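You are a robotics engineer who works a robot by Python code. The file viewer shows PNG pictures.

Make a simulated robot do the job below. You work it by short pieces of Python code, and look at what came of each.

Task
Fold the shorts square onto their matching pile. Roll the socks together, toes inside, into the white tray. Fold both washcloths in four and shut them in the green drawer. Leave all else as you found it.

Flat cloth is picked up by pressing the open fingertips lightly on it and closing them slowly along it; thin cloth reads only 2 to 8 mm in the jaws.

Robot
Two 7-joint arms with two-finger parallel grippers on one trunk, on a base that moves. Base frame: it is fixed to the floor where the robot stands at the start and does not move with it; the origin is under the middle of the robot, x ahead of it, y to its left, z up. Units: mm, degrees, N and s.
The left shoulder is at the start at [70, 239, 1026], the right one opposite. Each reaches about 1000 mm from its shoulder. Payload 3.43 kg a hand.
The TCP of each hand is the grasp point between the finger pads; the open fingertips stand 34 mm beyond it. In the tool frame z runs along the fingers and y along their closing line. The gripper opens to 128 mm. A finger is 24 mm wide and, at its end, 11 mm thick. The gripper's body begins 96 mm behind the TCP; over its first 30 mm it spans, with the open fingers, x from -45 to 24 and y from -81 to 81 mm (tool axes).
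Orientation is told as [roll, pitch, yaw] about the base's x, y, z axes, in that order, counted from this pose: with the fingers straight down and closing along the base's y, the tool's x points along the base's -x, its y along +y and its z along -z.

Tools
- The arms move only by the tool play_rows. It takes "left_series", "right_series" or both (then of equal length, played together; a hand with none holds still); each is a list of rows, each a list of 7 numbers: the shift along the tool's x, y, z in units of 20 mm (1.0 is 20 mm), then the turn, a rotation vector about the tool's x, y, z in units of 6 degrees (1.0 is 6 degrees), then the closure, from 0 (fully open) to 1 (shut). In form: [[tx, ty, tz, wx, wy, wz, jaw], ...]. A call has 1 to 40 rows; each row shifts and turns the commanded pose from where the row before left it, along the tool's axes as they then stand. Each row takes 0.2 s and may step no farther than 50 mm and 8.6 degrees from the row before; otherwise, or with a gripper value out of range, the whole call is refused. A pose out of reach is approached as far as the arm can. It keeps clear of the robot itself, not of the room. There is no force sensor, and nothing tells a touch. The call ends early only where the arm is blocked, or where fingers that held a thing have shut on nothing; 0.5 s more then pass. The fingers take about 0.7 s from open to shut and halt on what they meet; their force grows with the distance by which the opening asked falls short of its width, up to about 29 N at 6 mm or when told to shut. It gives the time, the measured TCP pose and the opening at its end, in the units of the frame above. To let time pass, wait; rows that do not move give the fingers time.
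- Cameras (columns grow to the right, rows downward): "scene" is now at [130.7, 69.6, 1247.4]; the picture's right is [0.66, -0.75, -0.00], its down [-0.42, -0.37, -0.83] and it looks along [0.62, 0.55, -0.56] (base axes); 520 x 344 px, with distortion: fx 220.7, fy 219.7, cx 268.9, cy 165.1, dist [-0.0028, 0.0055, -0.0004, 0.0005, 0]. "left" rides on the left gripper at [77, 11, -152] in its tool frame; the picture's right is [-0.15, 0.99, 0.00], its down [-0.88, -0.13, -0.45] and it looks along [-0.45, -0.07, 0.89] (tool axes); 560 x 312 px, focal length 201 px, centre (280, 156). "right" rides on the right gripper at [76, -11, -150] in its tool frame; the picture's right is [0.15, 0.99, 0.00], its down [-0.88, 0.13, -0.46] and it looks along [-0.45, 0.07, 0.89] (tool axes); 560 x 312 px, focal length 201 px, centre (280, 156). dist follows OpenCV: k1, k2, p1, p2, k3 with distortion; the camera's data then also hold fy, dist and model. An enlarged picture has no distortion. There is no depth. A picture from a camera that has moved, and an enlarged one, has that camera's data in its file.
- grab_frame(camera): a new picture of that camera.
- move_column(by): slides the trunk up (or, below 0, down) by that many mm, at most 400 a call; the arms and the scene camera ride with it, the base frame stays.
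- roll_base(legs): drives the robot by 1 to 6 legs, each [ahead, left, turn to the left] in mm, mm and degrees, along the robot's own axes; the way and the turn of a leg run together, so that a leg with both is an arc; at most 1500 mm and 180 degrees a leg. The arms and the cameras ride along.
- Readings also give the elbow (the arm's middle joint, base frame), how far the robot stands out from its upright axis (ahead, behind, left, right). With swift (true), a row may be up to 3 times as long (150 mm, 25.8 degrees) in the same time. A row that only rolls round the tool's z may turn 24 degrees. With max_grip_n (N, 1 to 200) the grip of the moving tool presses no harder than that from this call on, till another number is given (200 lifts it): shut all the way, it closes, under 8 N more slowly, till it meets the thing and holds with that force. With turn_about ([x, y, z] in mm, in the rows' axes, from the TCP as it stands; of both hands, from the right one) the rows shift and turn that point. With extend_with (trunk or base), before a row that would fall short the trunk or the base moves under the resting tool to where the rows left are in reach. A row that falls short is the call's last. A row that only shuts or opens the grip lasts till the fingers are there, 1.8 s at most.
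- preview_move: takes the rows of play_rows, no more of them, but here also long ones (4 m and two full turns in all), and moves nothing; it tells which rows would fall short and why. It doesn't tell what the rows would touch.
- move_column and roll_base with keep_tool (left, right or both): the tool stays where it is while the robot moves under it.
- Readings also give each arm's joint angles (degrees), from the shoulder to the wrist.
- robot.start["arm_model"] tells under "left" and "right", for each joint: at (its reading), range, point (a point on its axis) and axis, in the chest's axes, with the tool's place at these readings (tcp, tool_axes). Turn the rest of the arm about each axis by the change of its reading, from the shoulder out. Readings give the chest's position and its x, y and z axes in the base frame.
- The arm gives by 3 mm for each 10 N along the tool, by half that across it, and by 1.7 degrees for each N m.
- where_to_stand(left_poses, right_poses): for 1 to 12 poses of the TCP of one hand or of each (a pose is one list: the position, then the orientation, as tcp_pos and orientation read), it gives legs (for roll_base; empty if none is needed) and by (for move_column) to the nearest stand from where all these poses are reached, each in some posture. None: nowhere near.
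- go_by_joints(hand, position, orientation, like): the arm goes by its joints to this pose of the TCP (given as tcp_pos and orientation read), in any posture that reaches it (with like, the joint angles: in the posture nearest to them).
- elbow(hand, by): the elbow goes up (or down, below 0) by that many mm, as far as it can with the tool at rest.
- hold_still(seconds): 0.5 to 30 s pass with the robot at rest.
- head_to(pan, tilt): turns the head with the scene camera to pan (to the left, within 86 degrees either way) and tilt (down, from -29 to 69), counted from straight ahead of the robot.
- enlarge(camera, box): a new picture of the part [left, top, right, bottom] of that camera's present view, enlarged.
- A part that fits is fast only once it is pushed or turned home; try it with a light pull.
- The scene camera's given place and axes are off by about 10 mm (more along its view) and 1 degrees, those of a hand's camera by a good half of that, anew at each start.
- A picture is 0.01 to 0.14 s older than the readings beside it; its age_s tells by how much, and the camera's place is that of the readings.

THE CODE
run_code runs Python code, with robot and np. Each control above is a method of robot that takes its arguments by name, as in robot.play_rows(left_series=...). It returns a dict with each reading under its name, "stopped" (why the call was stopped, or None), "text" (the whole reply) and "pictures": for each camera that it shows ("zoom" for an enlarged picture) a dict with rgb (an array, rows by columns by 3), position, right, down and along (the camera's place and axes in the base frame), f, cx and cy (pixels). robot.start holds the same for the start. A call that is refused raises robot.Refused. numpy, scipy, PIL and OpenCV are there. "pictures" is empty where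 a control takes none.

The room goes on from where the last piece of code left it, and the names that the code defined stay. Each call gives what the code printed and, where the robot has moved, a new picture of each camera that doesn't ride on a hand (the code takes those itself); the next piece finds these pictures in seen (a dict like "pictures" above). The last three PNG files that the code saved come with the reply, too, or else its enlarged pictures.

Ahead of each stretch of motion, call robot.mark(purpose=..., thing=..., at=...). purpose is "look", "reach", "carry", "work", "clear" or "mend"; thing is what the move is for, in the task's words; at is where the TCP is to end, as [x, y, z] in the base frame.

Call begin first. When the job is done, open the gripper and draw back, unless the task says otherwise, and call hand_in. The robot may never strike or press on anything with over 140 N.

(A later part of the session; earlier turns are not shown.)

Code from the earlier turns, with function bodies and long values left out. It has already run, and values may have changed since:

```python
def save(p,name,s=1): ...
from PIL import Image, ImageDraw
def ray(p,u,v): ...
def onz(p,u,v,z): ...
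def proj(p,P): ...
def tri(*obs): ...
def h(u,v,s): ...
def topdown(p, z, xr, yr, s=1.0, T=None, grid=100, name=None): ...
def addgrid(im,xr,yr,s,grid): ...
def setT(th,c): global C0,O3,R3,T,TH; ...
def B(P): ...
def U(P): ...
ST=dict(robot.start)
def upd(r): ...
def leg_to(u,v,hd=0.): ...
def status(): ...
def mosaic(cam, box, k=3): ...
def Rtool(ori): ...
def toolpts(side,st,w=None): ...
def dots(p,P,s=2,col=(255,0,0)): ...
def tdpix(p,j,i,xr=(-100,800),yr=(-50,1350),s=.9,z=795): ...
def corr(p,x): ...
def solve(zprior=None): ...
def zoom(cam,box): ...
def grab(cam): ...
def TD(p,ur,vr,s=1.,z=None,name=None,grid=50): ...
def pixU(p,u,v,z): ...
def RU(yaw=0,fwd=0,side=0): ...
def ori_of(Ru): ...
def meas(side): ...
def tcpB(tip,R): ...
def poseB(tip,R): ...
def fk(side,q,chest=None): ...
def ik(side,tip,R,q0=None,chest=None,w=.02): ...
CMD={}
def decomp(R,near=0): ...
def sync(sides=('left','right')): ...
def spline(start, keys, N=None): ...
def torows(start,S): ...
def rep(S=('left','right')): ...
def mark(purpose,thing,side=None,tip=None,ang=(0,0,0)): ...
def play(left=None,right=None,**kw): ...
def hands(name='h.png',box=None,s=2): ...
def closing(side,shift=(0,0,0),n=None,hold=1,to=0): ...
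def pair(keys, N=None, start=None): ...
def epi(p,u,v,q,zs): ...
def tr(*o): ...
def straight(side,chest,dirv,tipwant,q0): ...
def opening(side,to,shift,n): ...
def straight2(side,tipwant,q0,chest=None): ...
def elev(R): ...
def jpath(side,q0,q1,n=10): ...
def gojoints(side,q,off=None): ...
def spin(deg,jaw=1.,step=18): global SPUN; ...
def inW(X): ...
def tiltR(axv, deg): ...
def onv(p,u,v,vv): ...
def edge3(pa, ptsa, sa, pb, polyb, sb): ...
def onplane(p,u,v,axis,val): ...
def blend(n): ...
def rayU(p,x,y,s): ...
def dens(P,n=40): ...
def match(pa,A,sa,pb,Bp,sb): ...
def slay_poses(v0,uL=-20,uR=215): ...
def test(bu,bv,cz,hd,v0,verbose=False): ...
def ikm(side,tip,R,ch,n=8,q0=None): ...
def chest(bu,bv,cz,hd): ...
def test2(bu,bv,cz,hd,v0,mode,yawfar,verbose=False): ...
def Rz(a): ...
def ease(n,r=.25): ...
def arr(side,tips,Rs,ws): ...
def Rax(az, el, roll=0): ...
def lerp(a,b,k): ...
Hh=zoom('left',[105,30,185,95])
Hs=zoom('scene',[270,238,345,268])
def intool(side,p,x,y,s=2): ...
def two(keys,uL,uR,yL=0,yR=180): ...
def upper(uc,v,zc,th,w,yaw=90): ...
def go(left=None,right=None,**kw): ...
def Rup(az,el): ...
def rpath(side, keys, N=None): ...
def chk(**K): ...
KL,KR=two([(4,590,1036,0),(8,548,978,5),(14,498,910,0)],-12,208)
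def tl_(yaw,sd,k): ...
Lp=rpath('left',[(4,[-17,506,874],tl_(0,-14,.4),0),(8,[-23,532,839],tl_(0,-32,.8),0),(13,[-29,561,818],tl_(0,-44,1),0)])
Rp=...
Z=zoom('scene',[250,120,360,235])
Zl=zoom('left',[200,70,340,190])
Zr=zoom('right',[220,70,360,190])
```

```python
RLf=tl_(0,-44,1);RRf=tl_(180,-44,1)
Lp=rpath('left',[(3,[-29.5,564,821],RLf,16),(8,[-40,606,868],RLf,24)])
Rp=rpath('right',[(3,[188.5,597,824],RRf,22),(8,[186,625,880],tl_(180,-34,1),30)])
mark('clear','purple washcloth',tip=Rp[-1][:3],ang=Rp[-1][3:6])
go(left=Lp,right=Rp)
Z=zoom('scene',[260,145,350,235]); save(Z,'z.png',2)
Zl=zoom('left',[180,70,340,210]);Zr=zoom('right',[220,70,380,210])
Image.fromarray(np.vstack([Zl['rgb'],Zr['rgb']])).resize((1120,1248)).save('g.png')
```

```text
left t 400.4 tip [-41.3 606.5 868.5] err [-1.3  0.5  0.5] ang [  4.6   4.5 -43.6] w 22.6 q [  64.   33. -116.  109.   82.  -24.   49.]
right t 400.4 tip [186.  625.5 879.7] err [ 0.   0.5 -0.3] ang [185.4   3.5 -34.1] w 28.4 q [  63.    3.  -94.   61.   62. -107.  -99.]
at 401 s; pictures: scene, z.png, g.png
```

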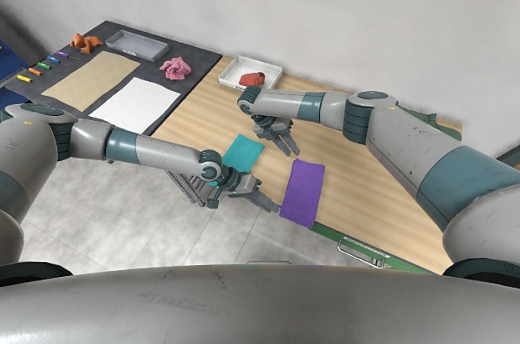

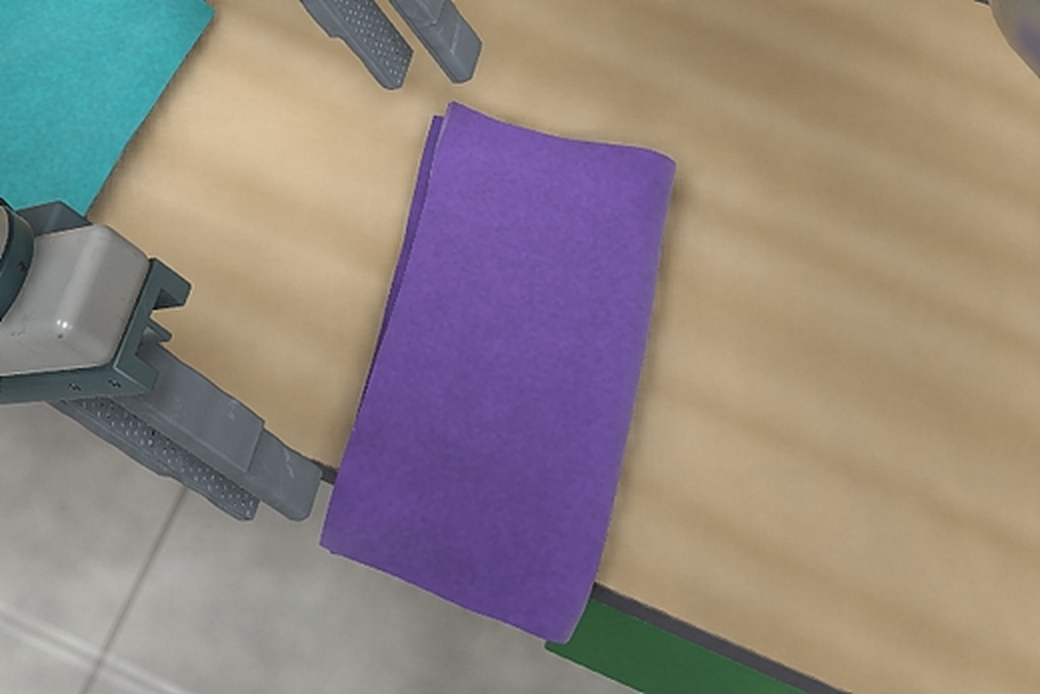

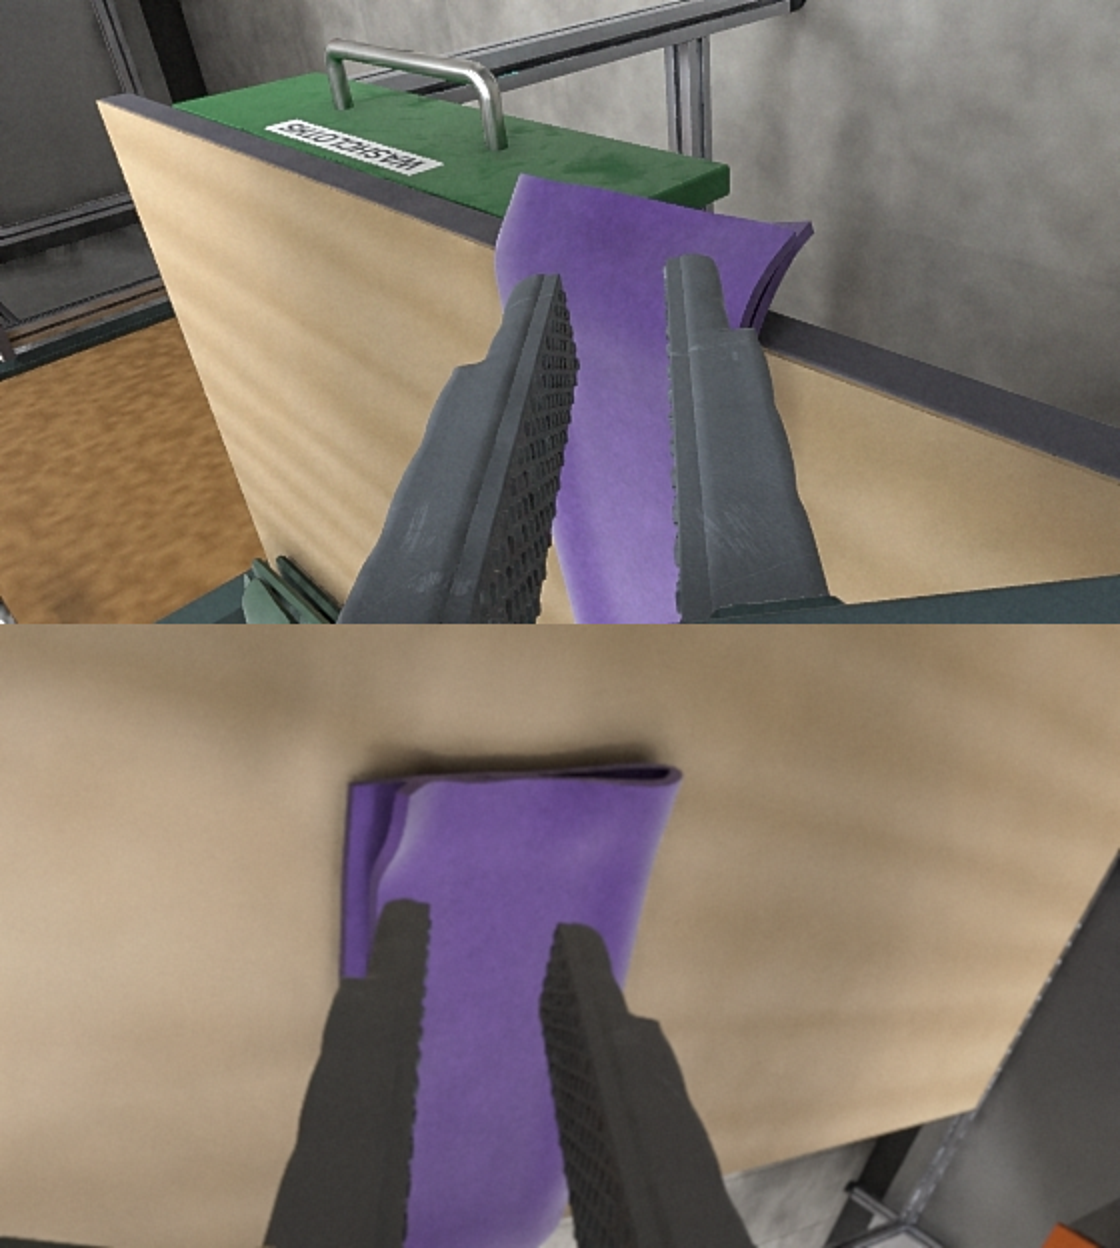

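```python
print('purple fold corner',tr((Z,566,642,2),(Zl,521,176,2)),'free low',tr((Z,321,544,2),(Zl,810,223,2)),'free top',tr((Z,333,552,2),(Zl,797,227,2)))
print('drawer front: left low',onplane(Zl,728/2,166/2,0,2),'right low',onplane(Zl,315/2,73/2,0,2),'right top',onplane(Zl,175/2,104/2,0,2))
mark('reach','green drawer',tip=[19,267,880],ang=(160,0,-34))
upd(robot.roll_base(legs=[leg_to(-560,385,0)]));sync();status();print(CMD)
M=mosaic('scene',[60,130,420,280],2) if 0 else None
Z=zoom('scene',[90,130,400,280]); save(Z,'z.png',2)
```

```text
purple fold corner (array([-25.3, 465.1, 783.6]), [0.5, 0.5]) free low (array([-26. , 589.2, 765.2]), [0.5, 0.5]) free top (array([-24.8, 582.9, 763.4]), [1.5, 1.5])
drawer front: left low [  2.  474.1 666.7] right low [  2.   62.8 661.8] right top [  2.   59.8 767.5]
t 403.1 base uv [-559.2  378.9] hd -0.2 chest z 1415.6 head [0.1, 59.9] out [710.0, 300.0, 530.0, 310.0]
left [-186.4  379.7  893.1] ori [-43.9   0.  -18.8] w 22.6 q [  63.5   32.6 -115.8  108.9   82.6  -23.8   48.4] elbow [-157.7  825.4 1235. ]
right [ 25.4 295.8 907.7] ori [  34.3   -0.1 -198.8] w 28.4 q [  62.6    2.8  -93.8   61.    62.5 -106.8  -98.7] elbow [-110.6  152.6 1216. ]
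{'left': array([-193.9,  357.4,  868.6,  -13.8,  -12.9,  -42.3,   24. ]), 'right': array([ 19.2, 277.7, 879.6, 164.4, -10.5, -32.8,  30. ])}
at 403 s; pictures: scene, z.png
```

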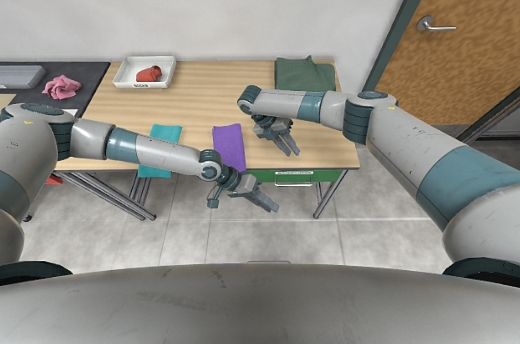

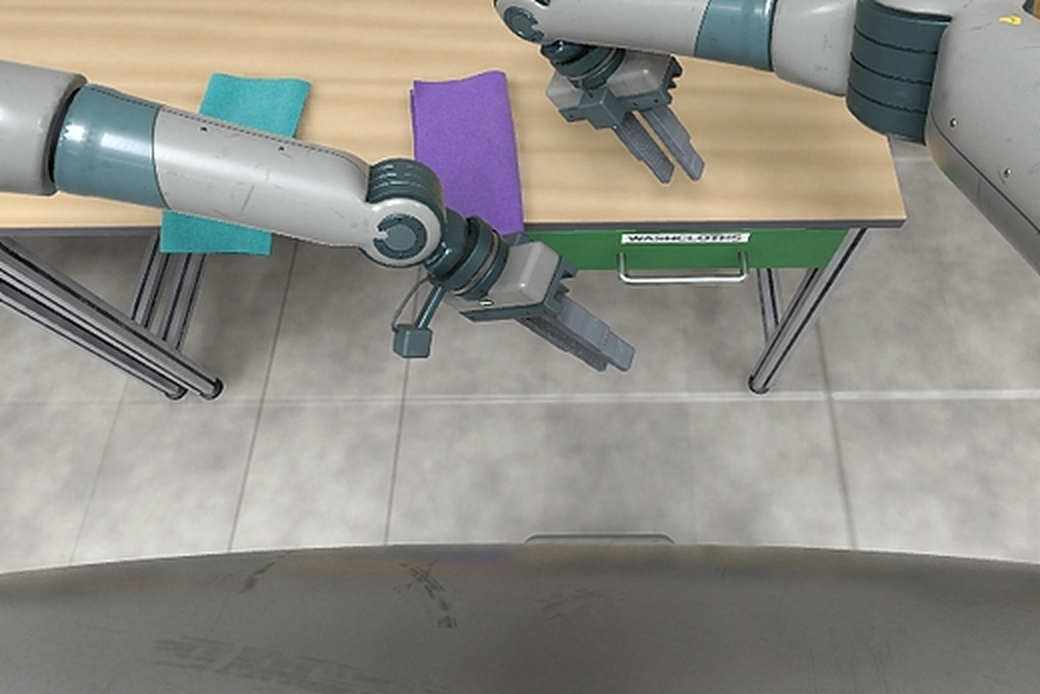

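```python
Hs2=zoom('scene',[268,168,322,192]);save(Hs2,'hs.png',2)
Hr=grab('right');Hl=grab('left');hands('h.png')
```

```text
at 403 s; pictures: hs.png, h.png
```

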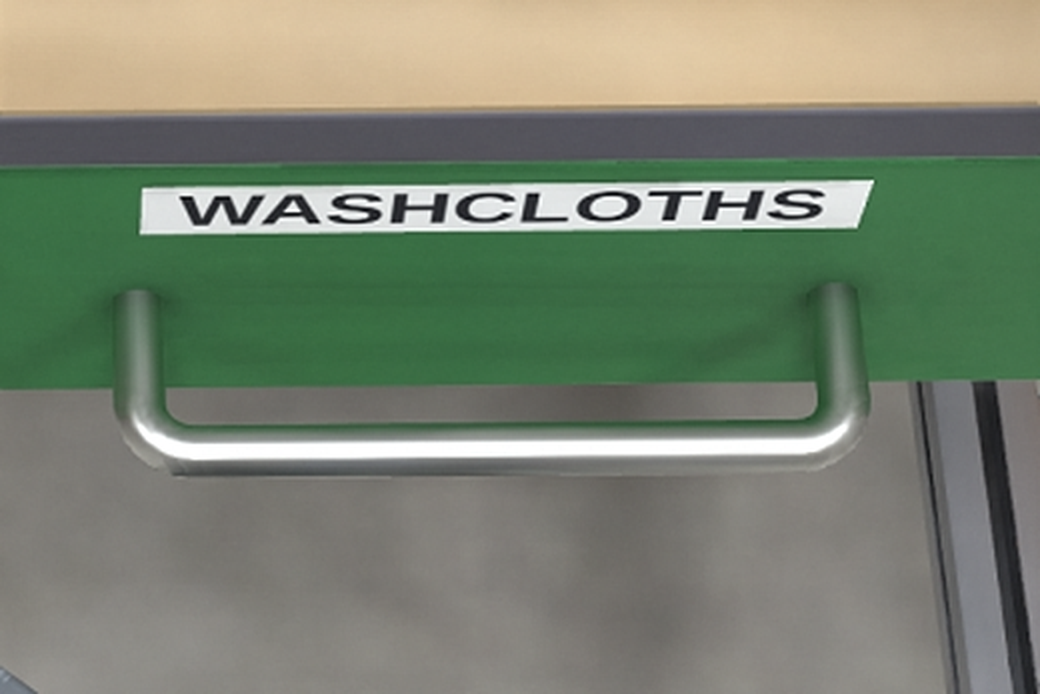

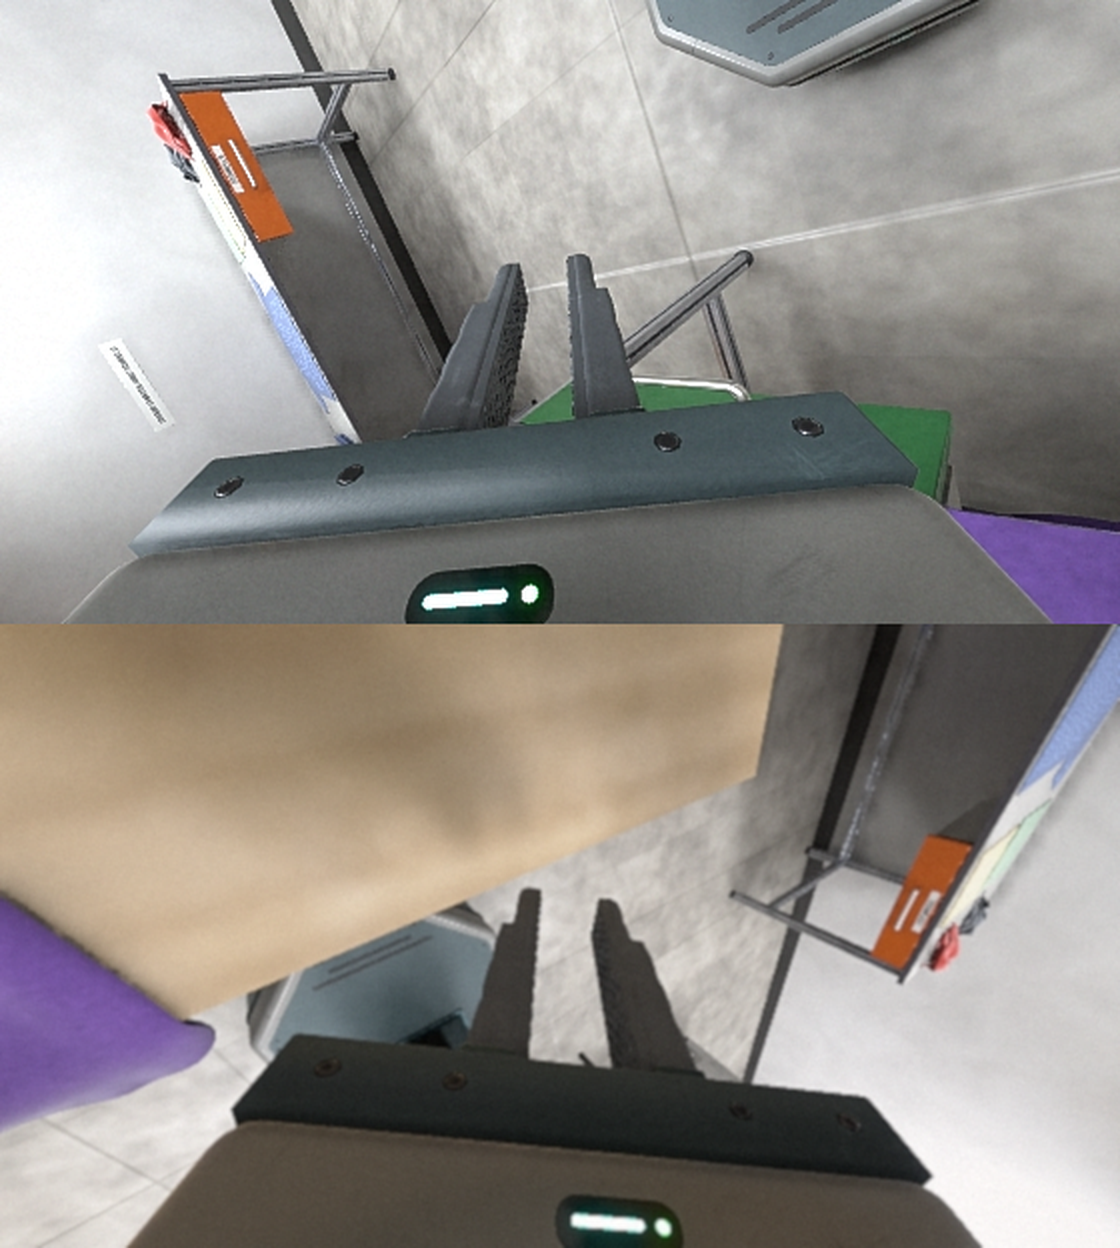

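```python
print('posts',tr((Hs2,136,300,2),(Hs,170,272,2),(Zl,496,146,2)), tr((Hs2,833,293,2),(Hs,835,272,2),(Zl,343,105,2)))
print('bar corners',tr((Hs2,152,440,2),(Hs,183,428,2),(Hh,712,130,2),(Zl,484,80,2)), tr((Hs2,832,435,2),(Hs,840,428,2),(Hh,338,478,2),(Zl,336,47,2)))
for z in (706,712,716): print(z,onplane(Hs2,490/2,450/2,2,z),onplane(Hs,500/2,441/2,2,z))
print('table edge',onplane(Hs2,500/2,109/2,2,800.5))
Rh=RU(90,28,0)
Rp=rpath('right',[(8,[-60,268,830],RU(115,18,-10),40),(14,[-50,266,738],Rh,38),(18,[-29,266,698],Rh,36)])
R2=np.vstack([Rp,spline(Rp[-1],[(14,[-350,266,698])])])
Lp=rpath('left',[(9,[-190,620,880],RU(-50,35,-20),50),(18,[-110,835,830],RU(-90,75,0),64)])
chk(left=Lp,right=R2)
```

```text
posts (array([  2.2, 344.1, 706.7]), [0.2, 0.2, 0.0]) (array([  1.2, 183.8, 707.5]), [0.4, 0.6, 1.0])
bar corners (array([-32.9, 341.4, 706.7]), [0.3, 0.6, 1.3, 0.8]) (array([-33.8, 187.5, 704.4]), [1.0, 1.3, 1.5, 1.9])
706 [-36.3 265.  706. ] [-35.6 267.3 706. ]
712 [-39.  265.7 712. ] [-36.2 268.3 712. ]
716 [-40.8 266.2 716. ] [-36.7 268.9 716. ]
table edge [ -0.4 269.5 800.5]
left 18 37.1 10.2
right 32 34.2 10.3
every row is in reach
at 403 s; pictures: scene
```

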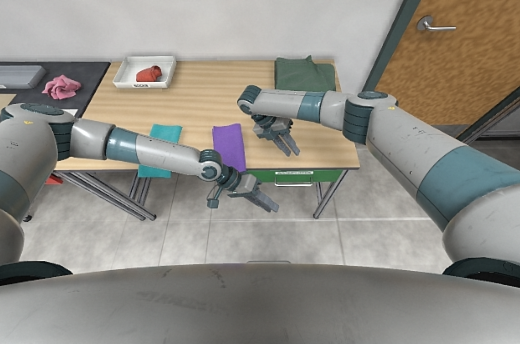

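```python
Rp=rpath('right',[(10,[-62,268,835],RU(115,16,-10),32),(17,[-50,266,733],Rh,30),(21,[-28.5,266,692],Rh,30),(24,[-28.5,266,692],Rh,0),(25,[-28.5,266,692],Rh,0)])
Lp=rpath('left',[(12,[-190,620,880],RU(-50,35,-20),50),(25,[-105,835,820],RU(-90,75,0),64)])
chk(left=Lp,right=Rp)
mark('reach','green drawer',tip=Rp[-1][:3],ang=Rp[-1][3:6])
go(left=Lp,right=Rp)
print(ST['right_gripper_width'])
if 6<ST['right_gripper_width']<16:
    mark('work','green drawer',tip=[-238,266,692],ang=(90,28,0))
    go(right=np.array([[-28.5-210*k,266,692,90,28,0,0] for k in ease(12,.3)]))
Z=zoom('scene',[200,140,380,260]); save(Z,'z.png',2)
Hl=grab('left');Hr=grab('right');hands('h.png')
```

```text
left 25 27.9 7.3
right 25 17.7 8.1
every row is in reach
left t 409.1 tip [-106.   834.4  820.9] err [-1.  -0.6  0.9] ang [-89.9  75.2   0.1] w 62.1 q [  30.   60. -115.   93.  -68.  -77.   59.]
right t 409.1 tip [-27.3 265.7 694.9] err [ 1.2 -0.3  2.9] ang [90.3 28.5  0. ] w 11.7 q [ 32.  26. -85.  88.   6. -62.  -7.]
11.7
right t 411.9 tip [-236.4  265.8  694.8] err [ 2.1 -0.2  2.8] ang [90.1 28.6 -0. ] w 11.7 q [ 15.  31. -91. 107. -14. -76.   4.]
at 412 s; pictures: scene, z.png, h.png
```

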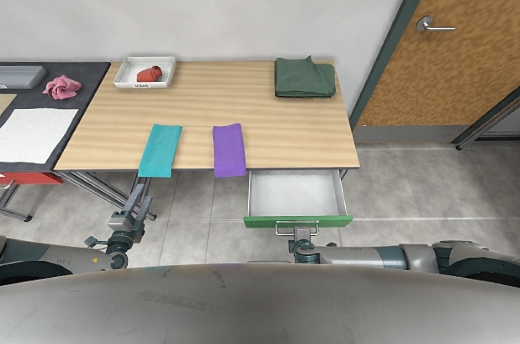

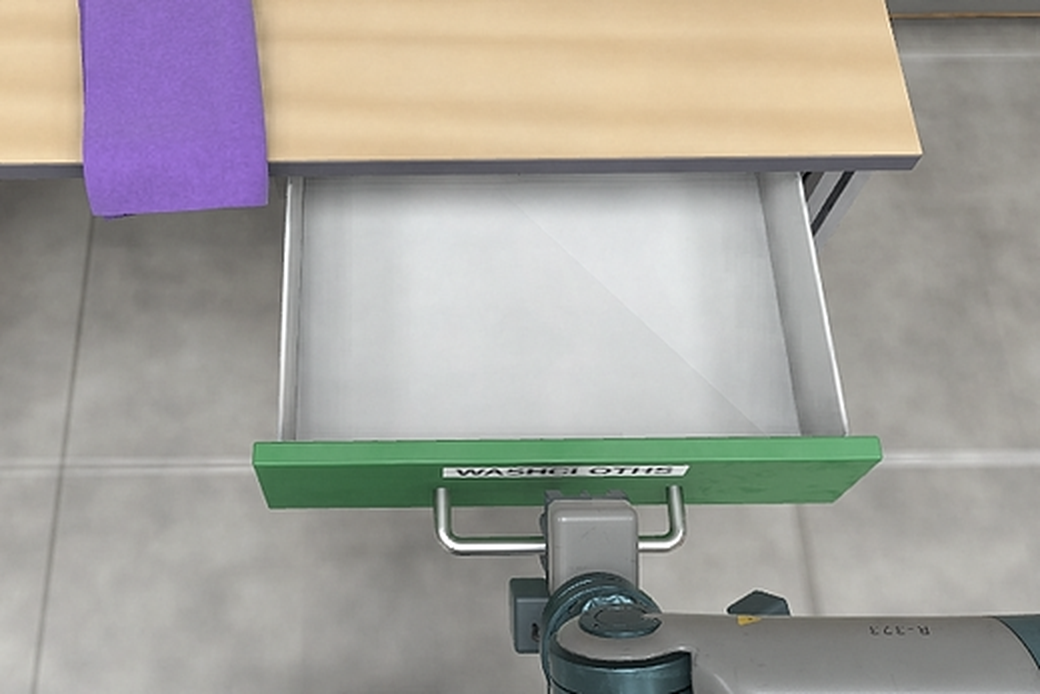

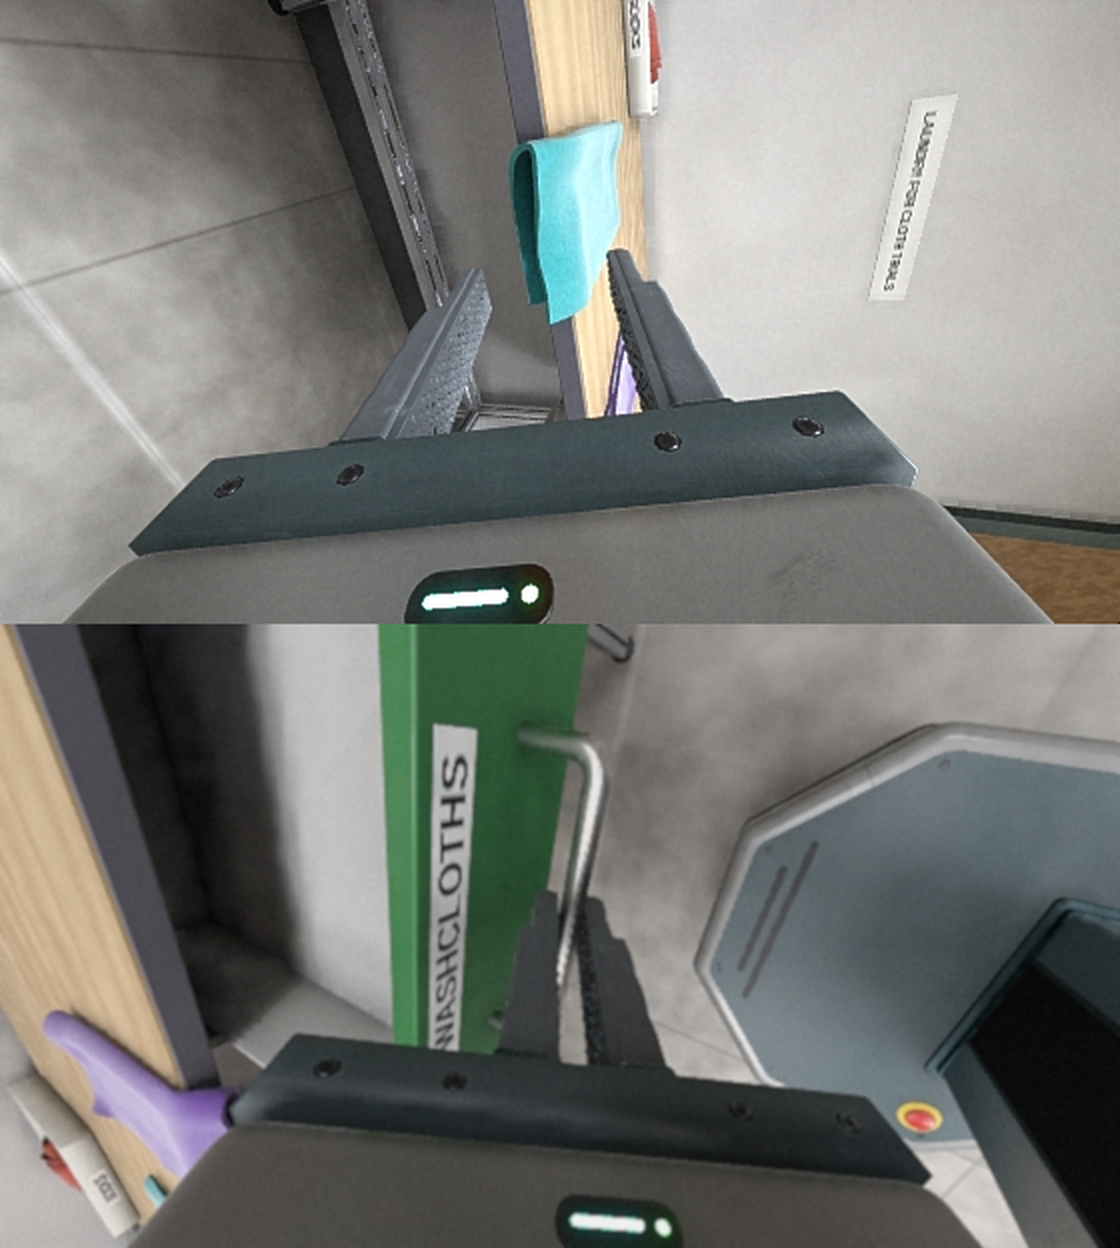

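```python
Hrz=zoom('right',[40,0,230,240]);a=Hrz['rgb'].astype(float);a=(255*(a/255)**.55).astype(np.uint8);Image.fromarray(a).resize((a.shape[1]*2,a.shape[0]*2)).save('hr.png')
print('left floor line');match(Z,[(303,185),(302,250),(300,330)],2,Hr,[(207,920-624),(300,975-624),(390,1030-624)],2)
for z in (665,672,680):
    print(z,'back corner',onplane(Hr,207/2,(920-624)/2,2,z),'back line',onplane(Hr,150/2,(700-624)/2,2,z),'R floor',onplane(Z,757/2,175/2,2,z),onplane(Z,800/2,435/2,2,z),'L floor',onplane(Z,303/2,185/2,2,z),onplane(Z,298/2,435/2,2,z))
for z in (740,750,760):
    print(z,'L rim',onplane(Z,288/2,180/2,2,z),onplane(Z,279/2,438/2,2,z),'R rim',onplane(Z,801/2,175/2,2,z),onplane(Z,848/2,433/2,2,z))
print('front top',onplane(Z,255/2,443/2,2,768),onplane(Z,878/2,436/2,2,768),onplane(Z,882/2,454/2,2,768))
```

```text
left floor line
(303, 185) [ 47. 450. 673.] 1.1
(302, 250) [-11. 448. 675.] 0.3
(300, 330) [-78. 447. 677.] 2.0
665 back corner [249.3 457.7 665. ] back line [246.3 219.7 665. ] R floor [ 56.9  76.1 665. ] [-161.2   77.   665. ] L floor [ 51.9 449.9 665. ] [-157.2  447.9  665. ]
672 back corner [230.7 448.6 672. ] back line [227.8 218.4 672. ] R floor [ 53.2  78.3 672. ] [-163.3   79.2  672. ] L floor [ 48.1 449.3 672. ] [-159.3  447.3  672. ]
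680 back corner [209.5 438.1 680. ] back line [206.7 217.  680. ] R floor [ 48.9  80.9 680. ] [-165.7   81.8  680. ] L floor [ 43.9 448.7 680. ] [-161.7  446.6  680. ]
740 L rim [ 16.5 455.1 740. ] [-181.8  454.6  740. ] R rim [ 16.4  67.  740. ] [-182.5   68.4  740. ]
750 L rim [ 11.2 454.2 750. ] [-184.8  453.7  750. ] R rim [ 11.1  70.7 750. ] [-185.5   72.   750. ]
760 L rim [  5.8 453.2 760. ] [-187.8  452.7  760. ] R rim [  5.7  74.3 760. ] [-188.5   75.6  760. ]
front top [-193.4  467.6  768. ] [-193.1   59.2  768. ] [-205.1   58.9  768. ]
at 412 s; pictures: hr.png
```

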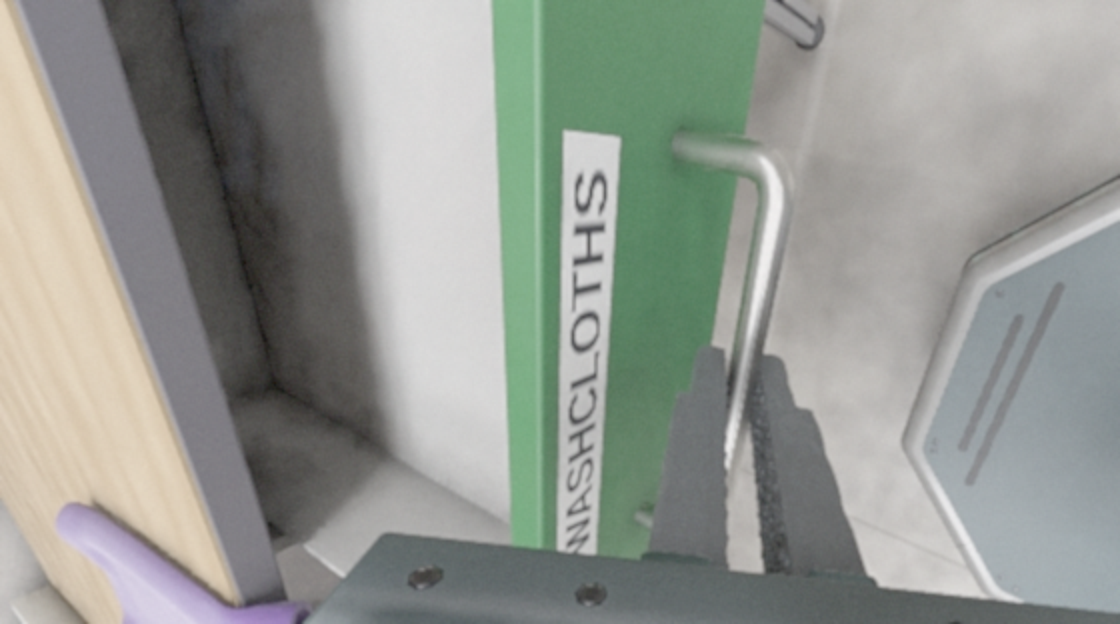

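```python
mark('work','green drawer',tip=[-328,266,694],ang=(90,28,0))
go(right=spline(CMD['right'],[(3,[-275,266,693]),(10,[-328,266,694])]))
Z=zoom('scene',[200,140,380,260]); save(Z,'z.png',2)
Zt=zoom('scene',[130,150,190,190]); save(Zt,'zt.png',2)
Zl=zoom('left',[215,55,335,175]); save(Zl,'zl.png',2)
```

```text
right t 414.2 tip [-327.   265.8  694.9] err [ 1.  -0.2  0.9] ang [90.1 28.3 -0.2] w 11.7 q [  7.  32. -94. 110. -24. -80.   8.]
at 414 s; pictures: scene, z.png, zt.png, zl.png
```

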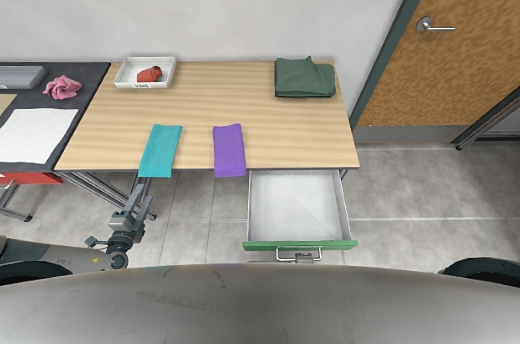

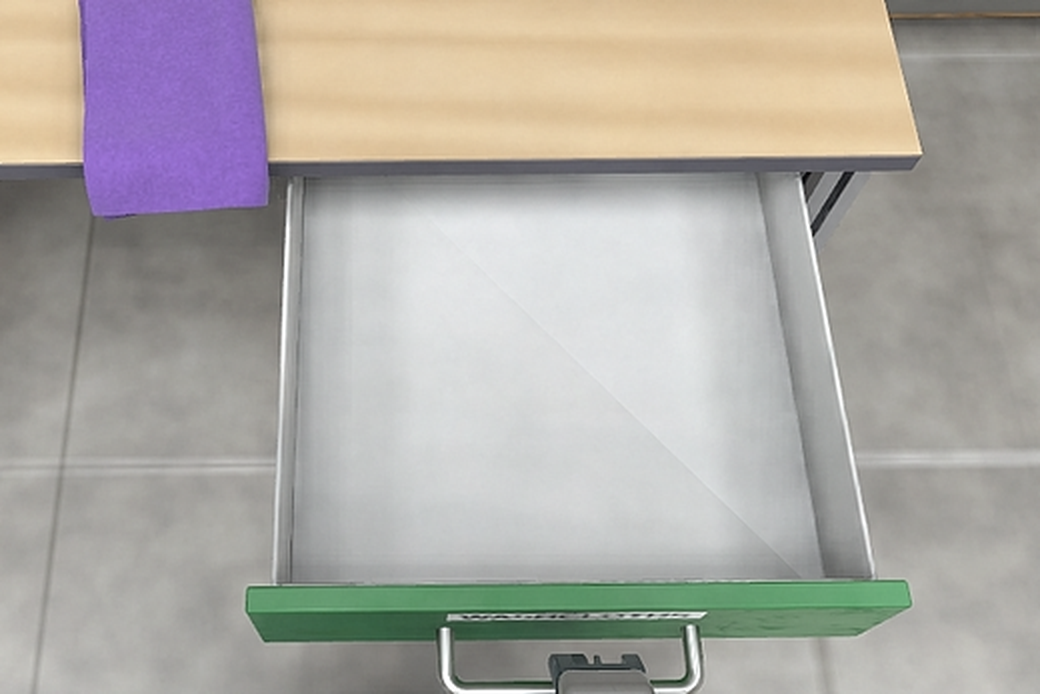

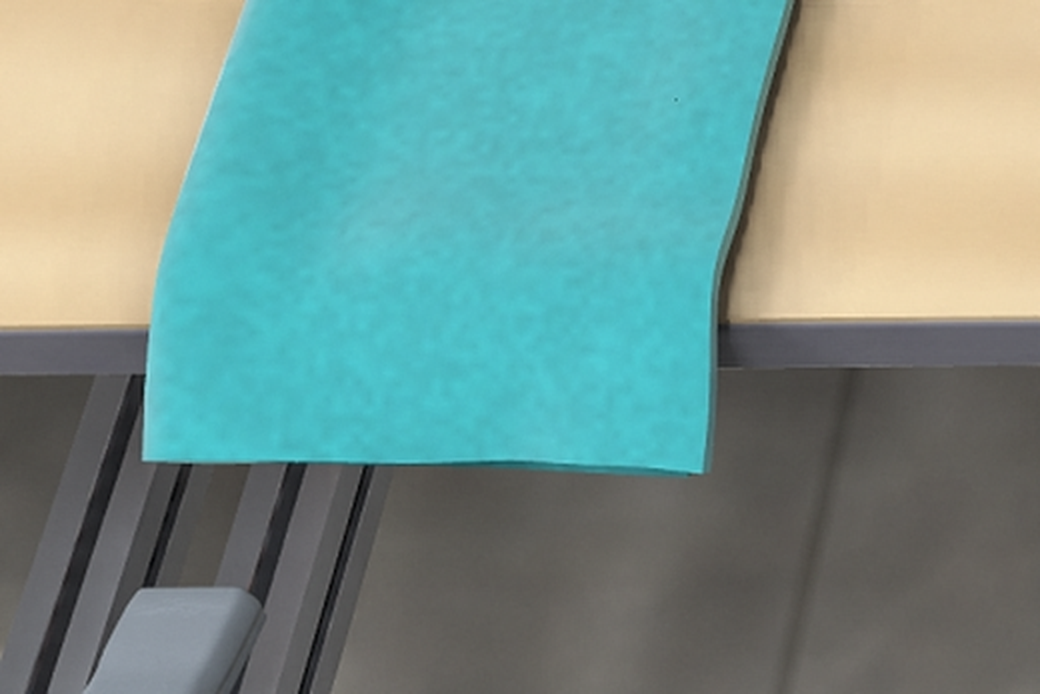

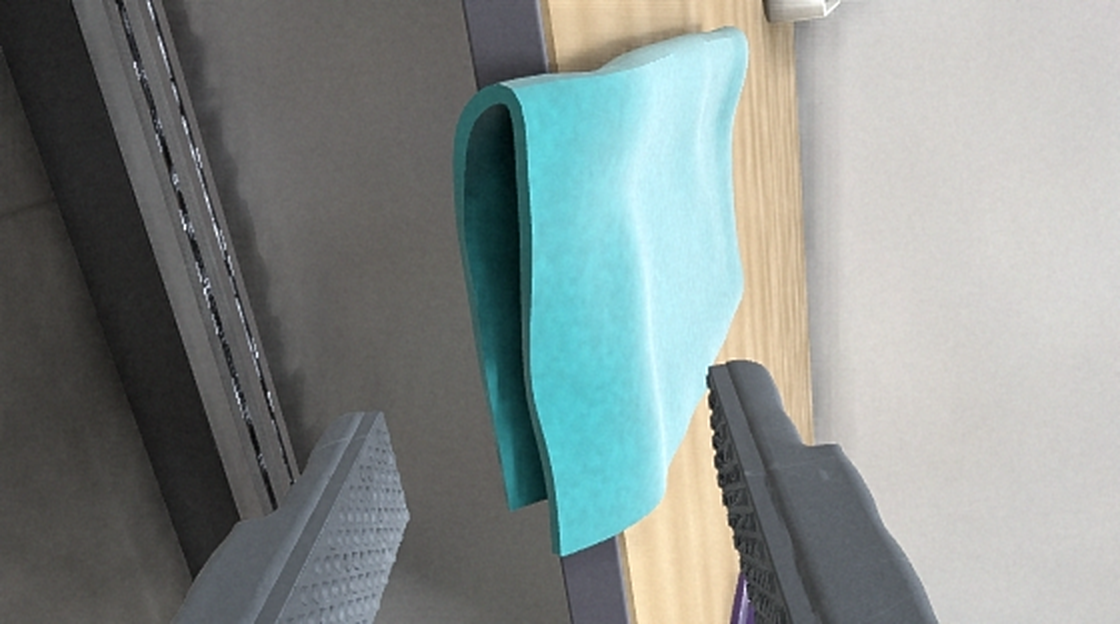

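```python
print('fold',tr((Zt,143,460,2),(Zl,500,86,2)),'top free',tr((Zt,704,471,2),(Zl,560,554,2)),'low free',tr((Zt,695,475,2),(Zl,512,510,2)))
print('top');match(Zt,[(250,460),(350,461),(430,461),(520,462),(600,466)],2,Zl,[(510,90),(521,150),(525,250),(526,350),(533,420),(550,480),(557,553)],2)
for vv in (860,835,810):
    best=[]
    for x,y in dens([(470,105),(458,150),(460,220),(478,330),(495,420),(510,508)],20):
        P=onplane(Zl,x/2,y/2,0,-30); best.append(P)
    best=np.array(best);print('low',np.round(best[np.abs(best[:,1]-vv).argmin()]))
S_=grab('scene');print([onplane(S_,x,y,2,810).tolist() for x,y in [(154,125),(182,126),(213,127),(240,123)]])
```

```text
fold (array([-33.1, 895.5, 795.7]), [0.9, 0.9]) top free (array([-34.3, 767.8, 789.9]), [0.4, 0.4]) low free (array([-26.8, 778.2, 773.9]), [0.1, 0.1])
top
(250, 460) [-33. 871. 797.] 0.2
(350, 461) [-32. 850. 793.] 0.1
(430, 461) [-31. 833. 790.] 0.2
(520, 462) [-30. 813. 787.] 0.2
(600, 466) [-32. 793. 790.] 0.0
low [-30. 860. 777.]
low [-30. 835. 776.]
low [-30. 810. 776.]
[[222.32476654882646, 889.6534781826897, 810.0], [214.98974358510554, 761.5052826677797, 809.9999999999999], [207.50364009038833, 620.6975245780704, 810.0], [229.3808893934148, 500.448455630484, 810.0]]
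at 414 s; pictures: none, as the robot has not moved
```

```python
def keysL(vs,hem=-150):
    return [(5,[-12,833,795],RU(-90,86,0),60),(10,[40,830,930],RU(-90,45,0),0),(15,[20,720,1050],RU(-90,15,0),0),(24,[hem,vs,1010],RU(-90,5,0),0),(27,[hem+5,vs,895],RU(-90,0,0),0),(31,[hem+105,vs,785],RU(-90,0,0),0),(34,[hem+70,vs,730],RU(-90,18,0),0),(37,[hem+25,vs,692],RU(-90,32,0),0),(40,[hem-5,vs,745],RU(-90,30,0),0)]
for vs in (175,200,350):
    print(vs,end=' ');chk(left=rpath('left',keysL(vs)))
q=None
for tip,f in [((-150,180,1010),5),((-145,180,895),0),((-45,180,785),0),((-125,180,692),32)]:
    q,e=ik('left',np.array(tip,float),RU(-90,f,0),q if q is not None else np.array([80,10,-90,100,80,-80,-20.]));print(tip,np.round(q),round(e,1))
```

```text
175 left 40 87.0 9.6
left hand would fall short: row 36, 37, 38, 39 (row 36: the arm would meet the robot's body; short by 21.0 mm and 4.0 degrees; another posture of the arm reaches the last pose; with extend_with the robot looks for a place from which the rows are in reach)
200 left 40 83.1 9.6
every row is in reach
350 left 40 61.3 9.6
every row is in reach
(-150, 180, 1010) [ 74. -11. -97.  97.  69. -90.  19.] 0.0
(-145, 180, 895) [  65.  -10. -103.   84.   66.  -80.   10.] 0.0
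(-45, 180, 785) [  57.  -16. -104.   50.   67.  -68.  -16.] 0.0
(-125, 180, 692) [  42.  -18. -122.   59.   19.  -70.   26.] 0.0
at 414 s; pictures: scene
```

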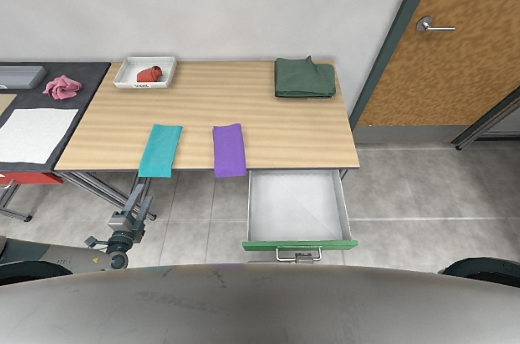

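```python
Rg=RU(-90,87,0)
Lp=rpath('left',[(4,[-55,833,796],RU(-90,85,0),62),(8,[-3.5,833,794],Rg,62),(11,[-7,833,801],Rg,30),(14,[-9,833,805],Rg,0),(16,[-9,833,805],Rg,0)])
mark('reach','teal washcloth',tip=Lp[-1][:3],ang=Lp[-1][3:6])
go(left=Lp)
Zl=zoom('left',[200,30,350,200]); save(Zl,'zl.png',2)
Zt=zoom('scene',[125,120,200,200]); save(Zt,'zt.png',2)
```

```text
left t 417.8 tip [ -8.6 832.3 805.9] err [ 0.4 -0.7  0.9] ang [-91.5  87.   -1.4] w 14.5 q [  31.   48. -112.   70.  -70.  -79.   70.]
at 418 s; pictures: scene, zl.png, zt.png
```

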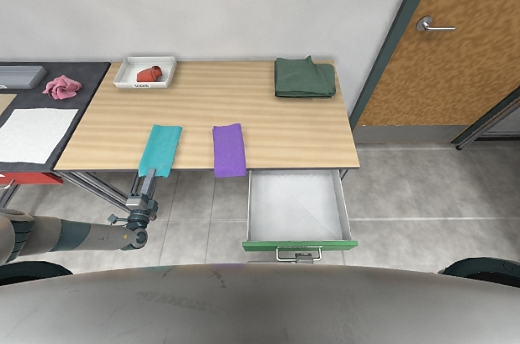

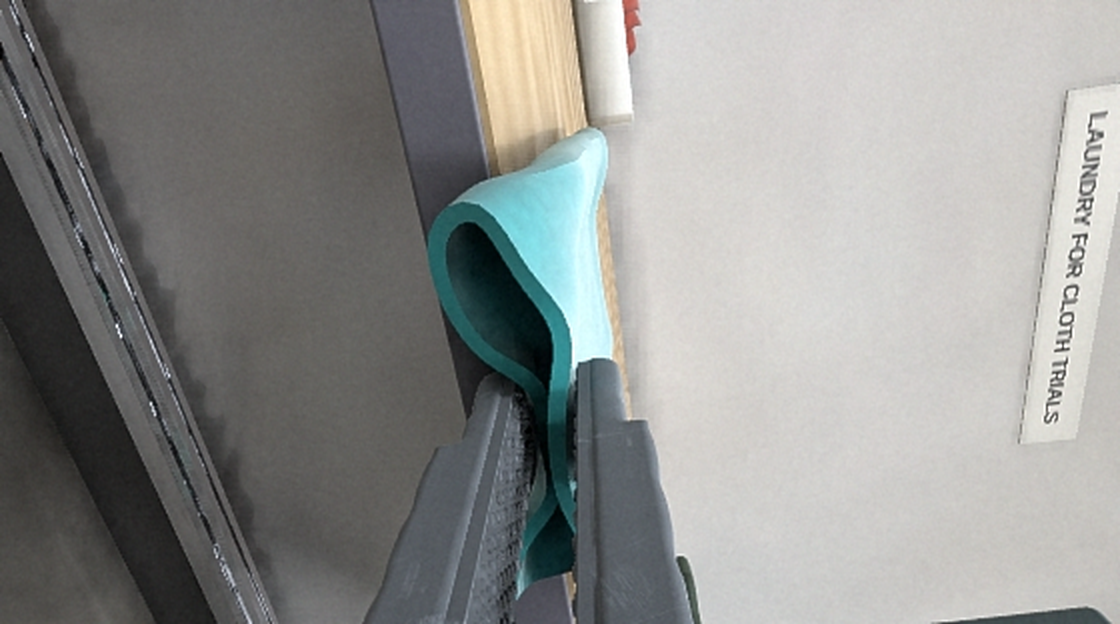

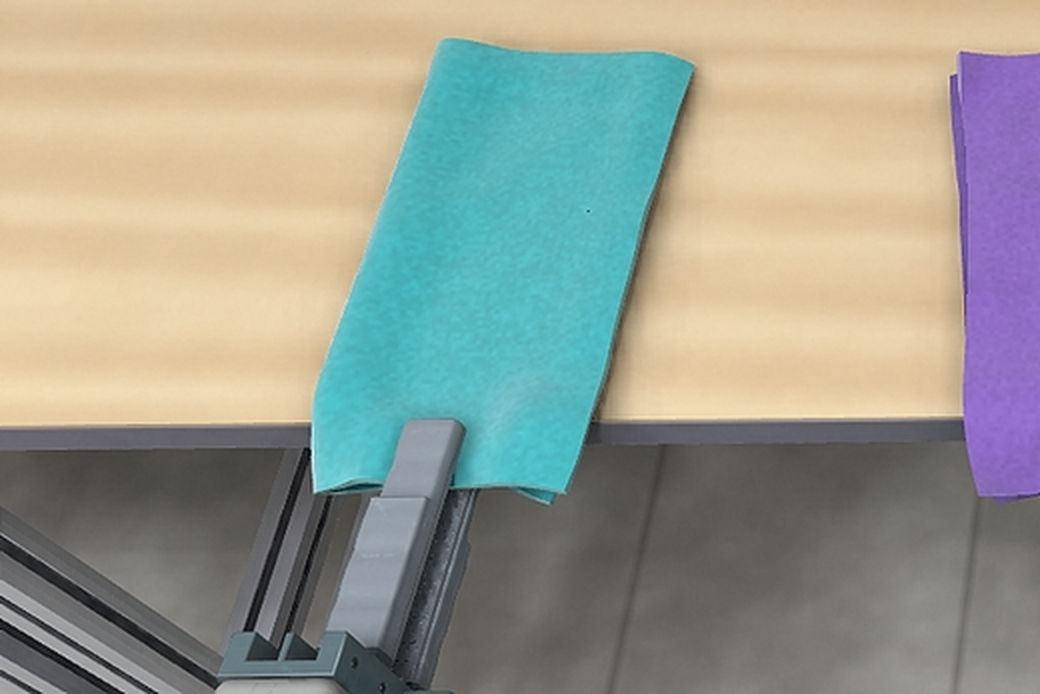

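```python
r=upd(robot.grab_frame(camera='left'));print(ST['left_gripper_width'],ST['clock'])
Zl=zoom('left',[245,115,305,200]); save(Zl,'zl.png',2)
Zt=zoom('scene',[135,160,175,190]); save(Zt,'zt.png',2)
```

```text
14.5 417.8
at 418 s; pictures: zl.png, zt.png
```

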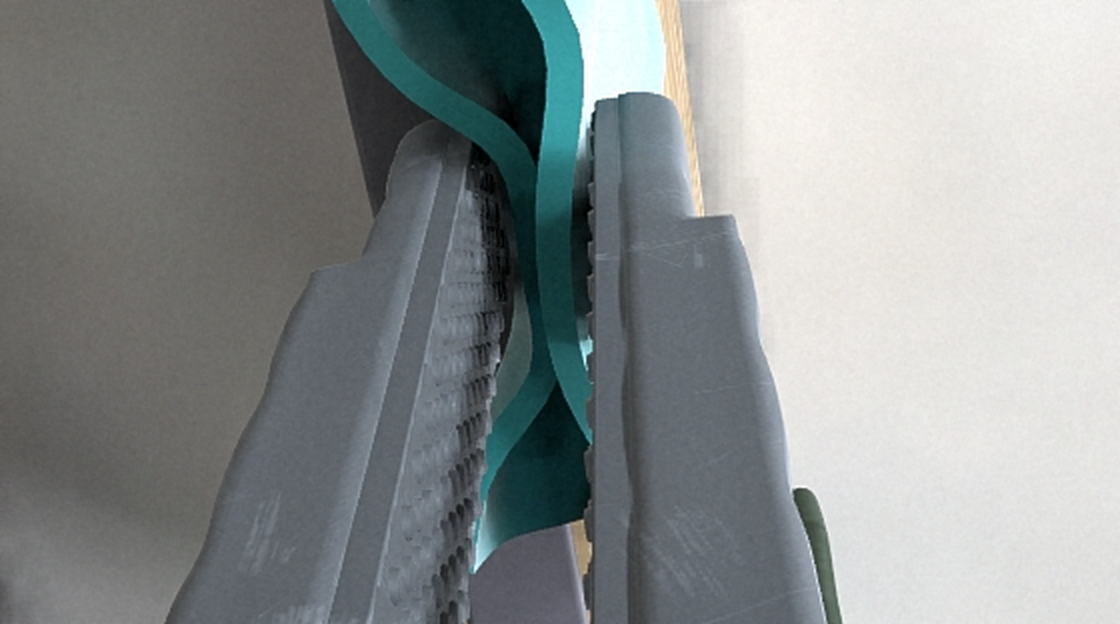

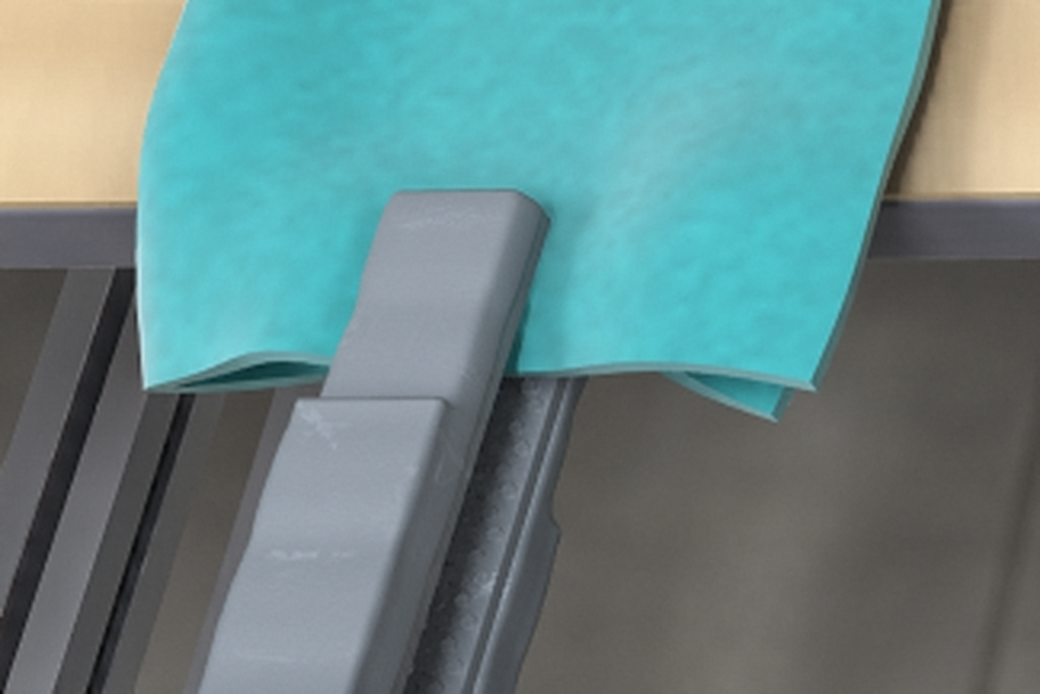

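```python
Lp=rpath('left',[(7,[25,830,900],RU(-90,55,0),0),(14,[25,790,1045],RU(-90,15,0),0)])
mark('carry','teal washcloth',tip=[-150,200,930],ang=(-90,0,0))
L2=rpath('left',[(7,[25,830,900],RU(-90,55,0),0),(13,[20,785,1045],RU(-90,15,0),0),(21,[-85,510,1060],RU(-90,4,0),0),(30,[-145,230,1015],RU(-90,0,0),0),(35,[-150,200,935],RU(-90,0,0),0)])
chk(left=L2)
go(left=L2[:12])
print(ST['left_gripper_width'])
Zt=zoom('scene',[90,90,220,200]); save(Zt,'zt.png',2)
Zl=grab('left'); save(Zl,'zl.png',2)
```

```text
left 35 44.7 8.2
every row is in reach
left t 420.9 tip [  21.2  795.8 1034.8] err [-0.2 -0.7  0.7] ang [-90.1  18.9  -0.1] w 6.0 q [  98.   67. -122.  115.   65.  -55.  -33.]
6.0
at 422 s; pictures: scene, zt.png, zl.png
```

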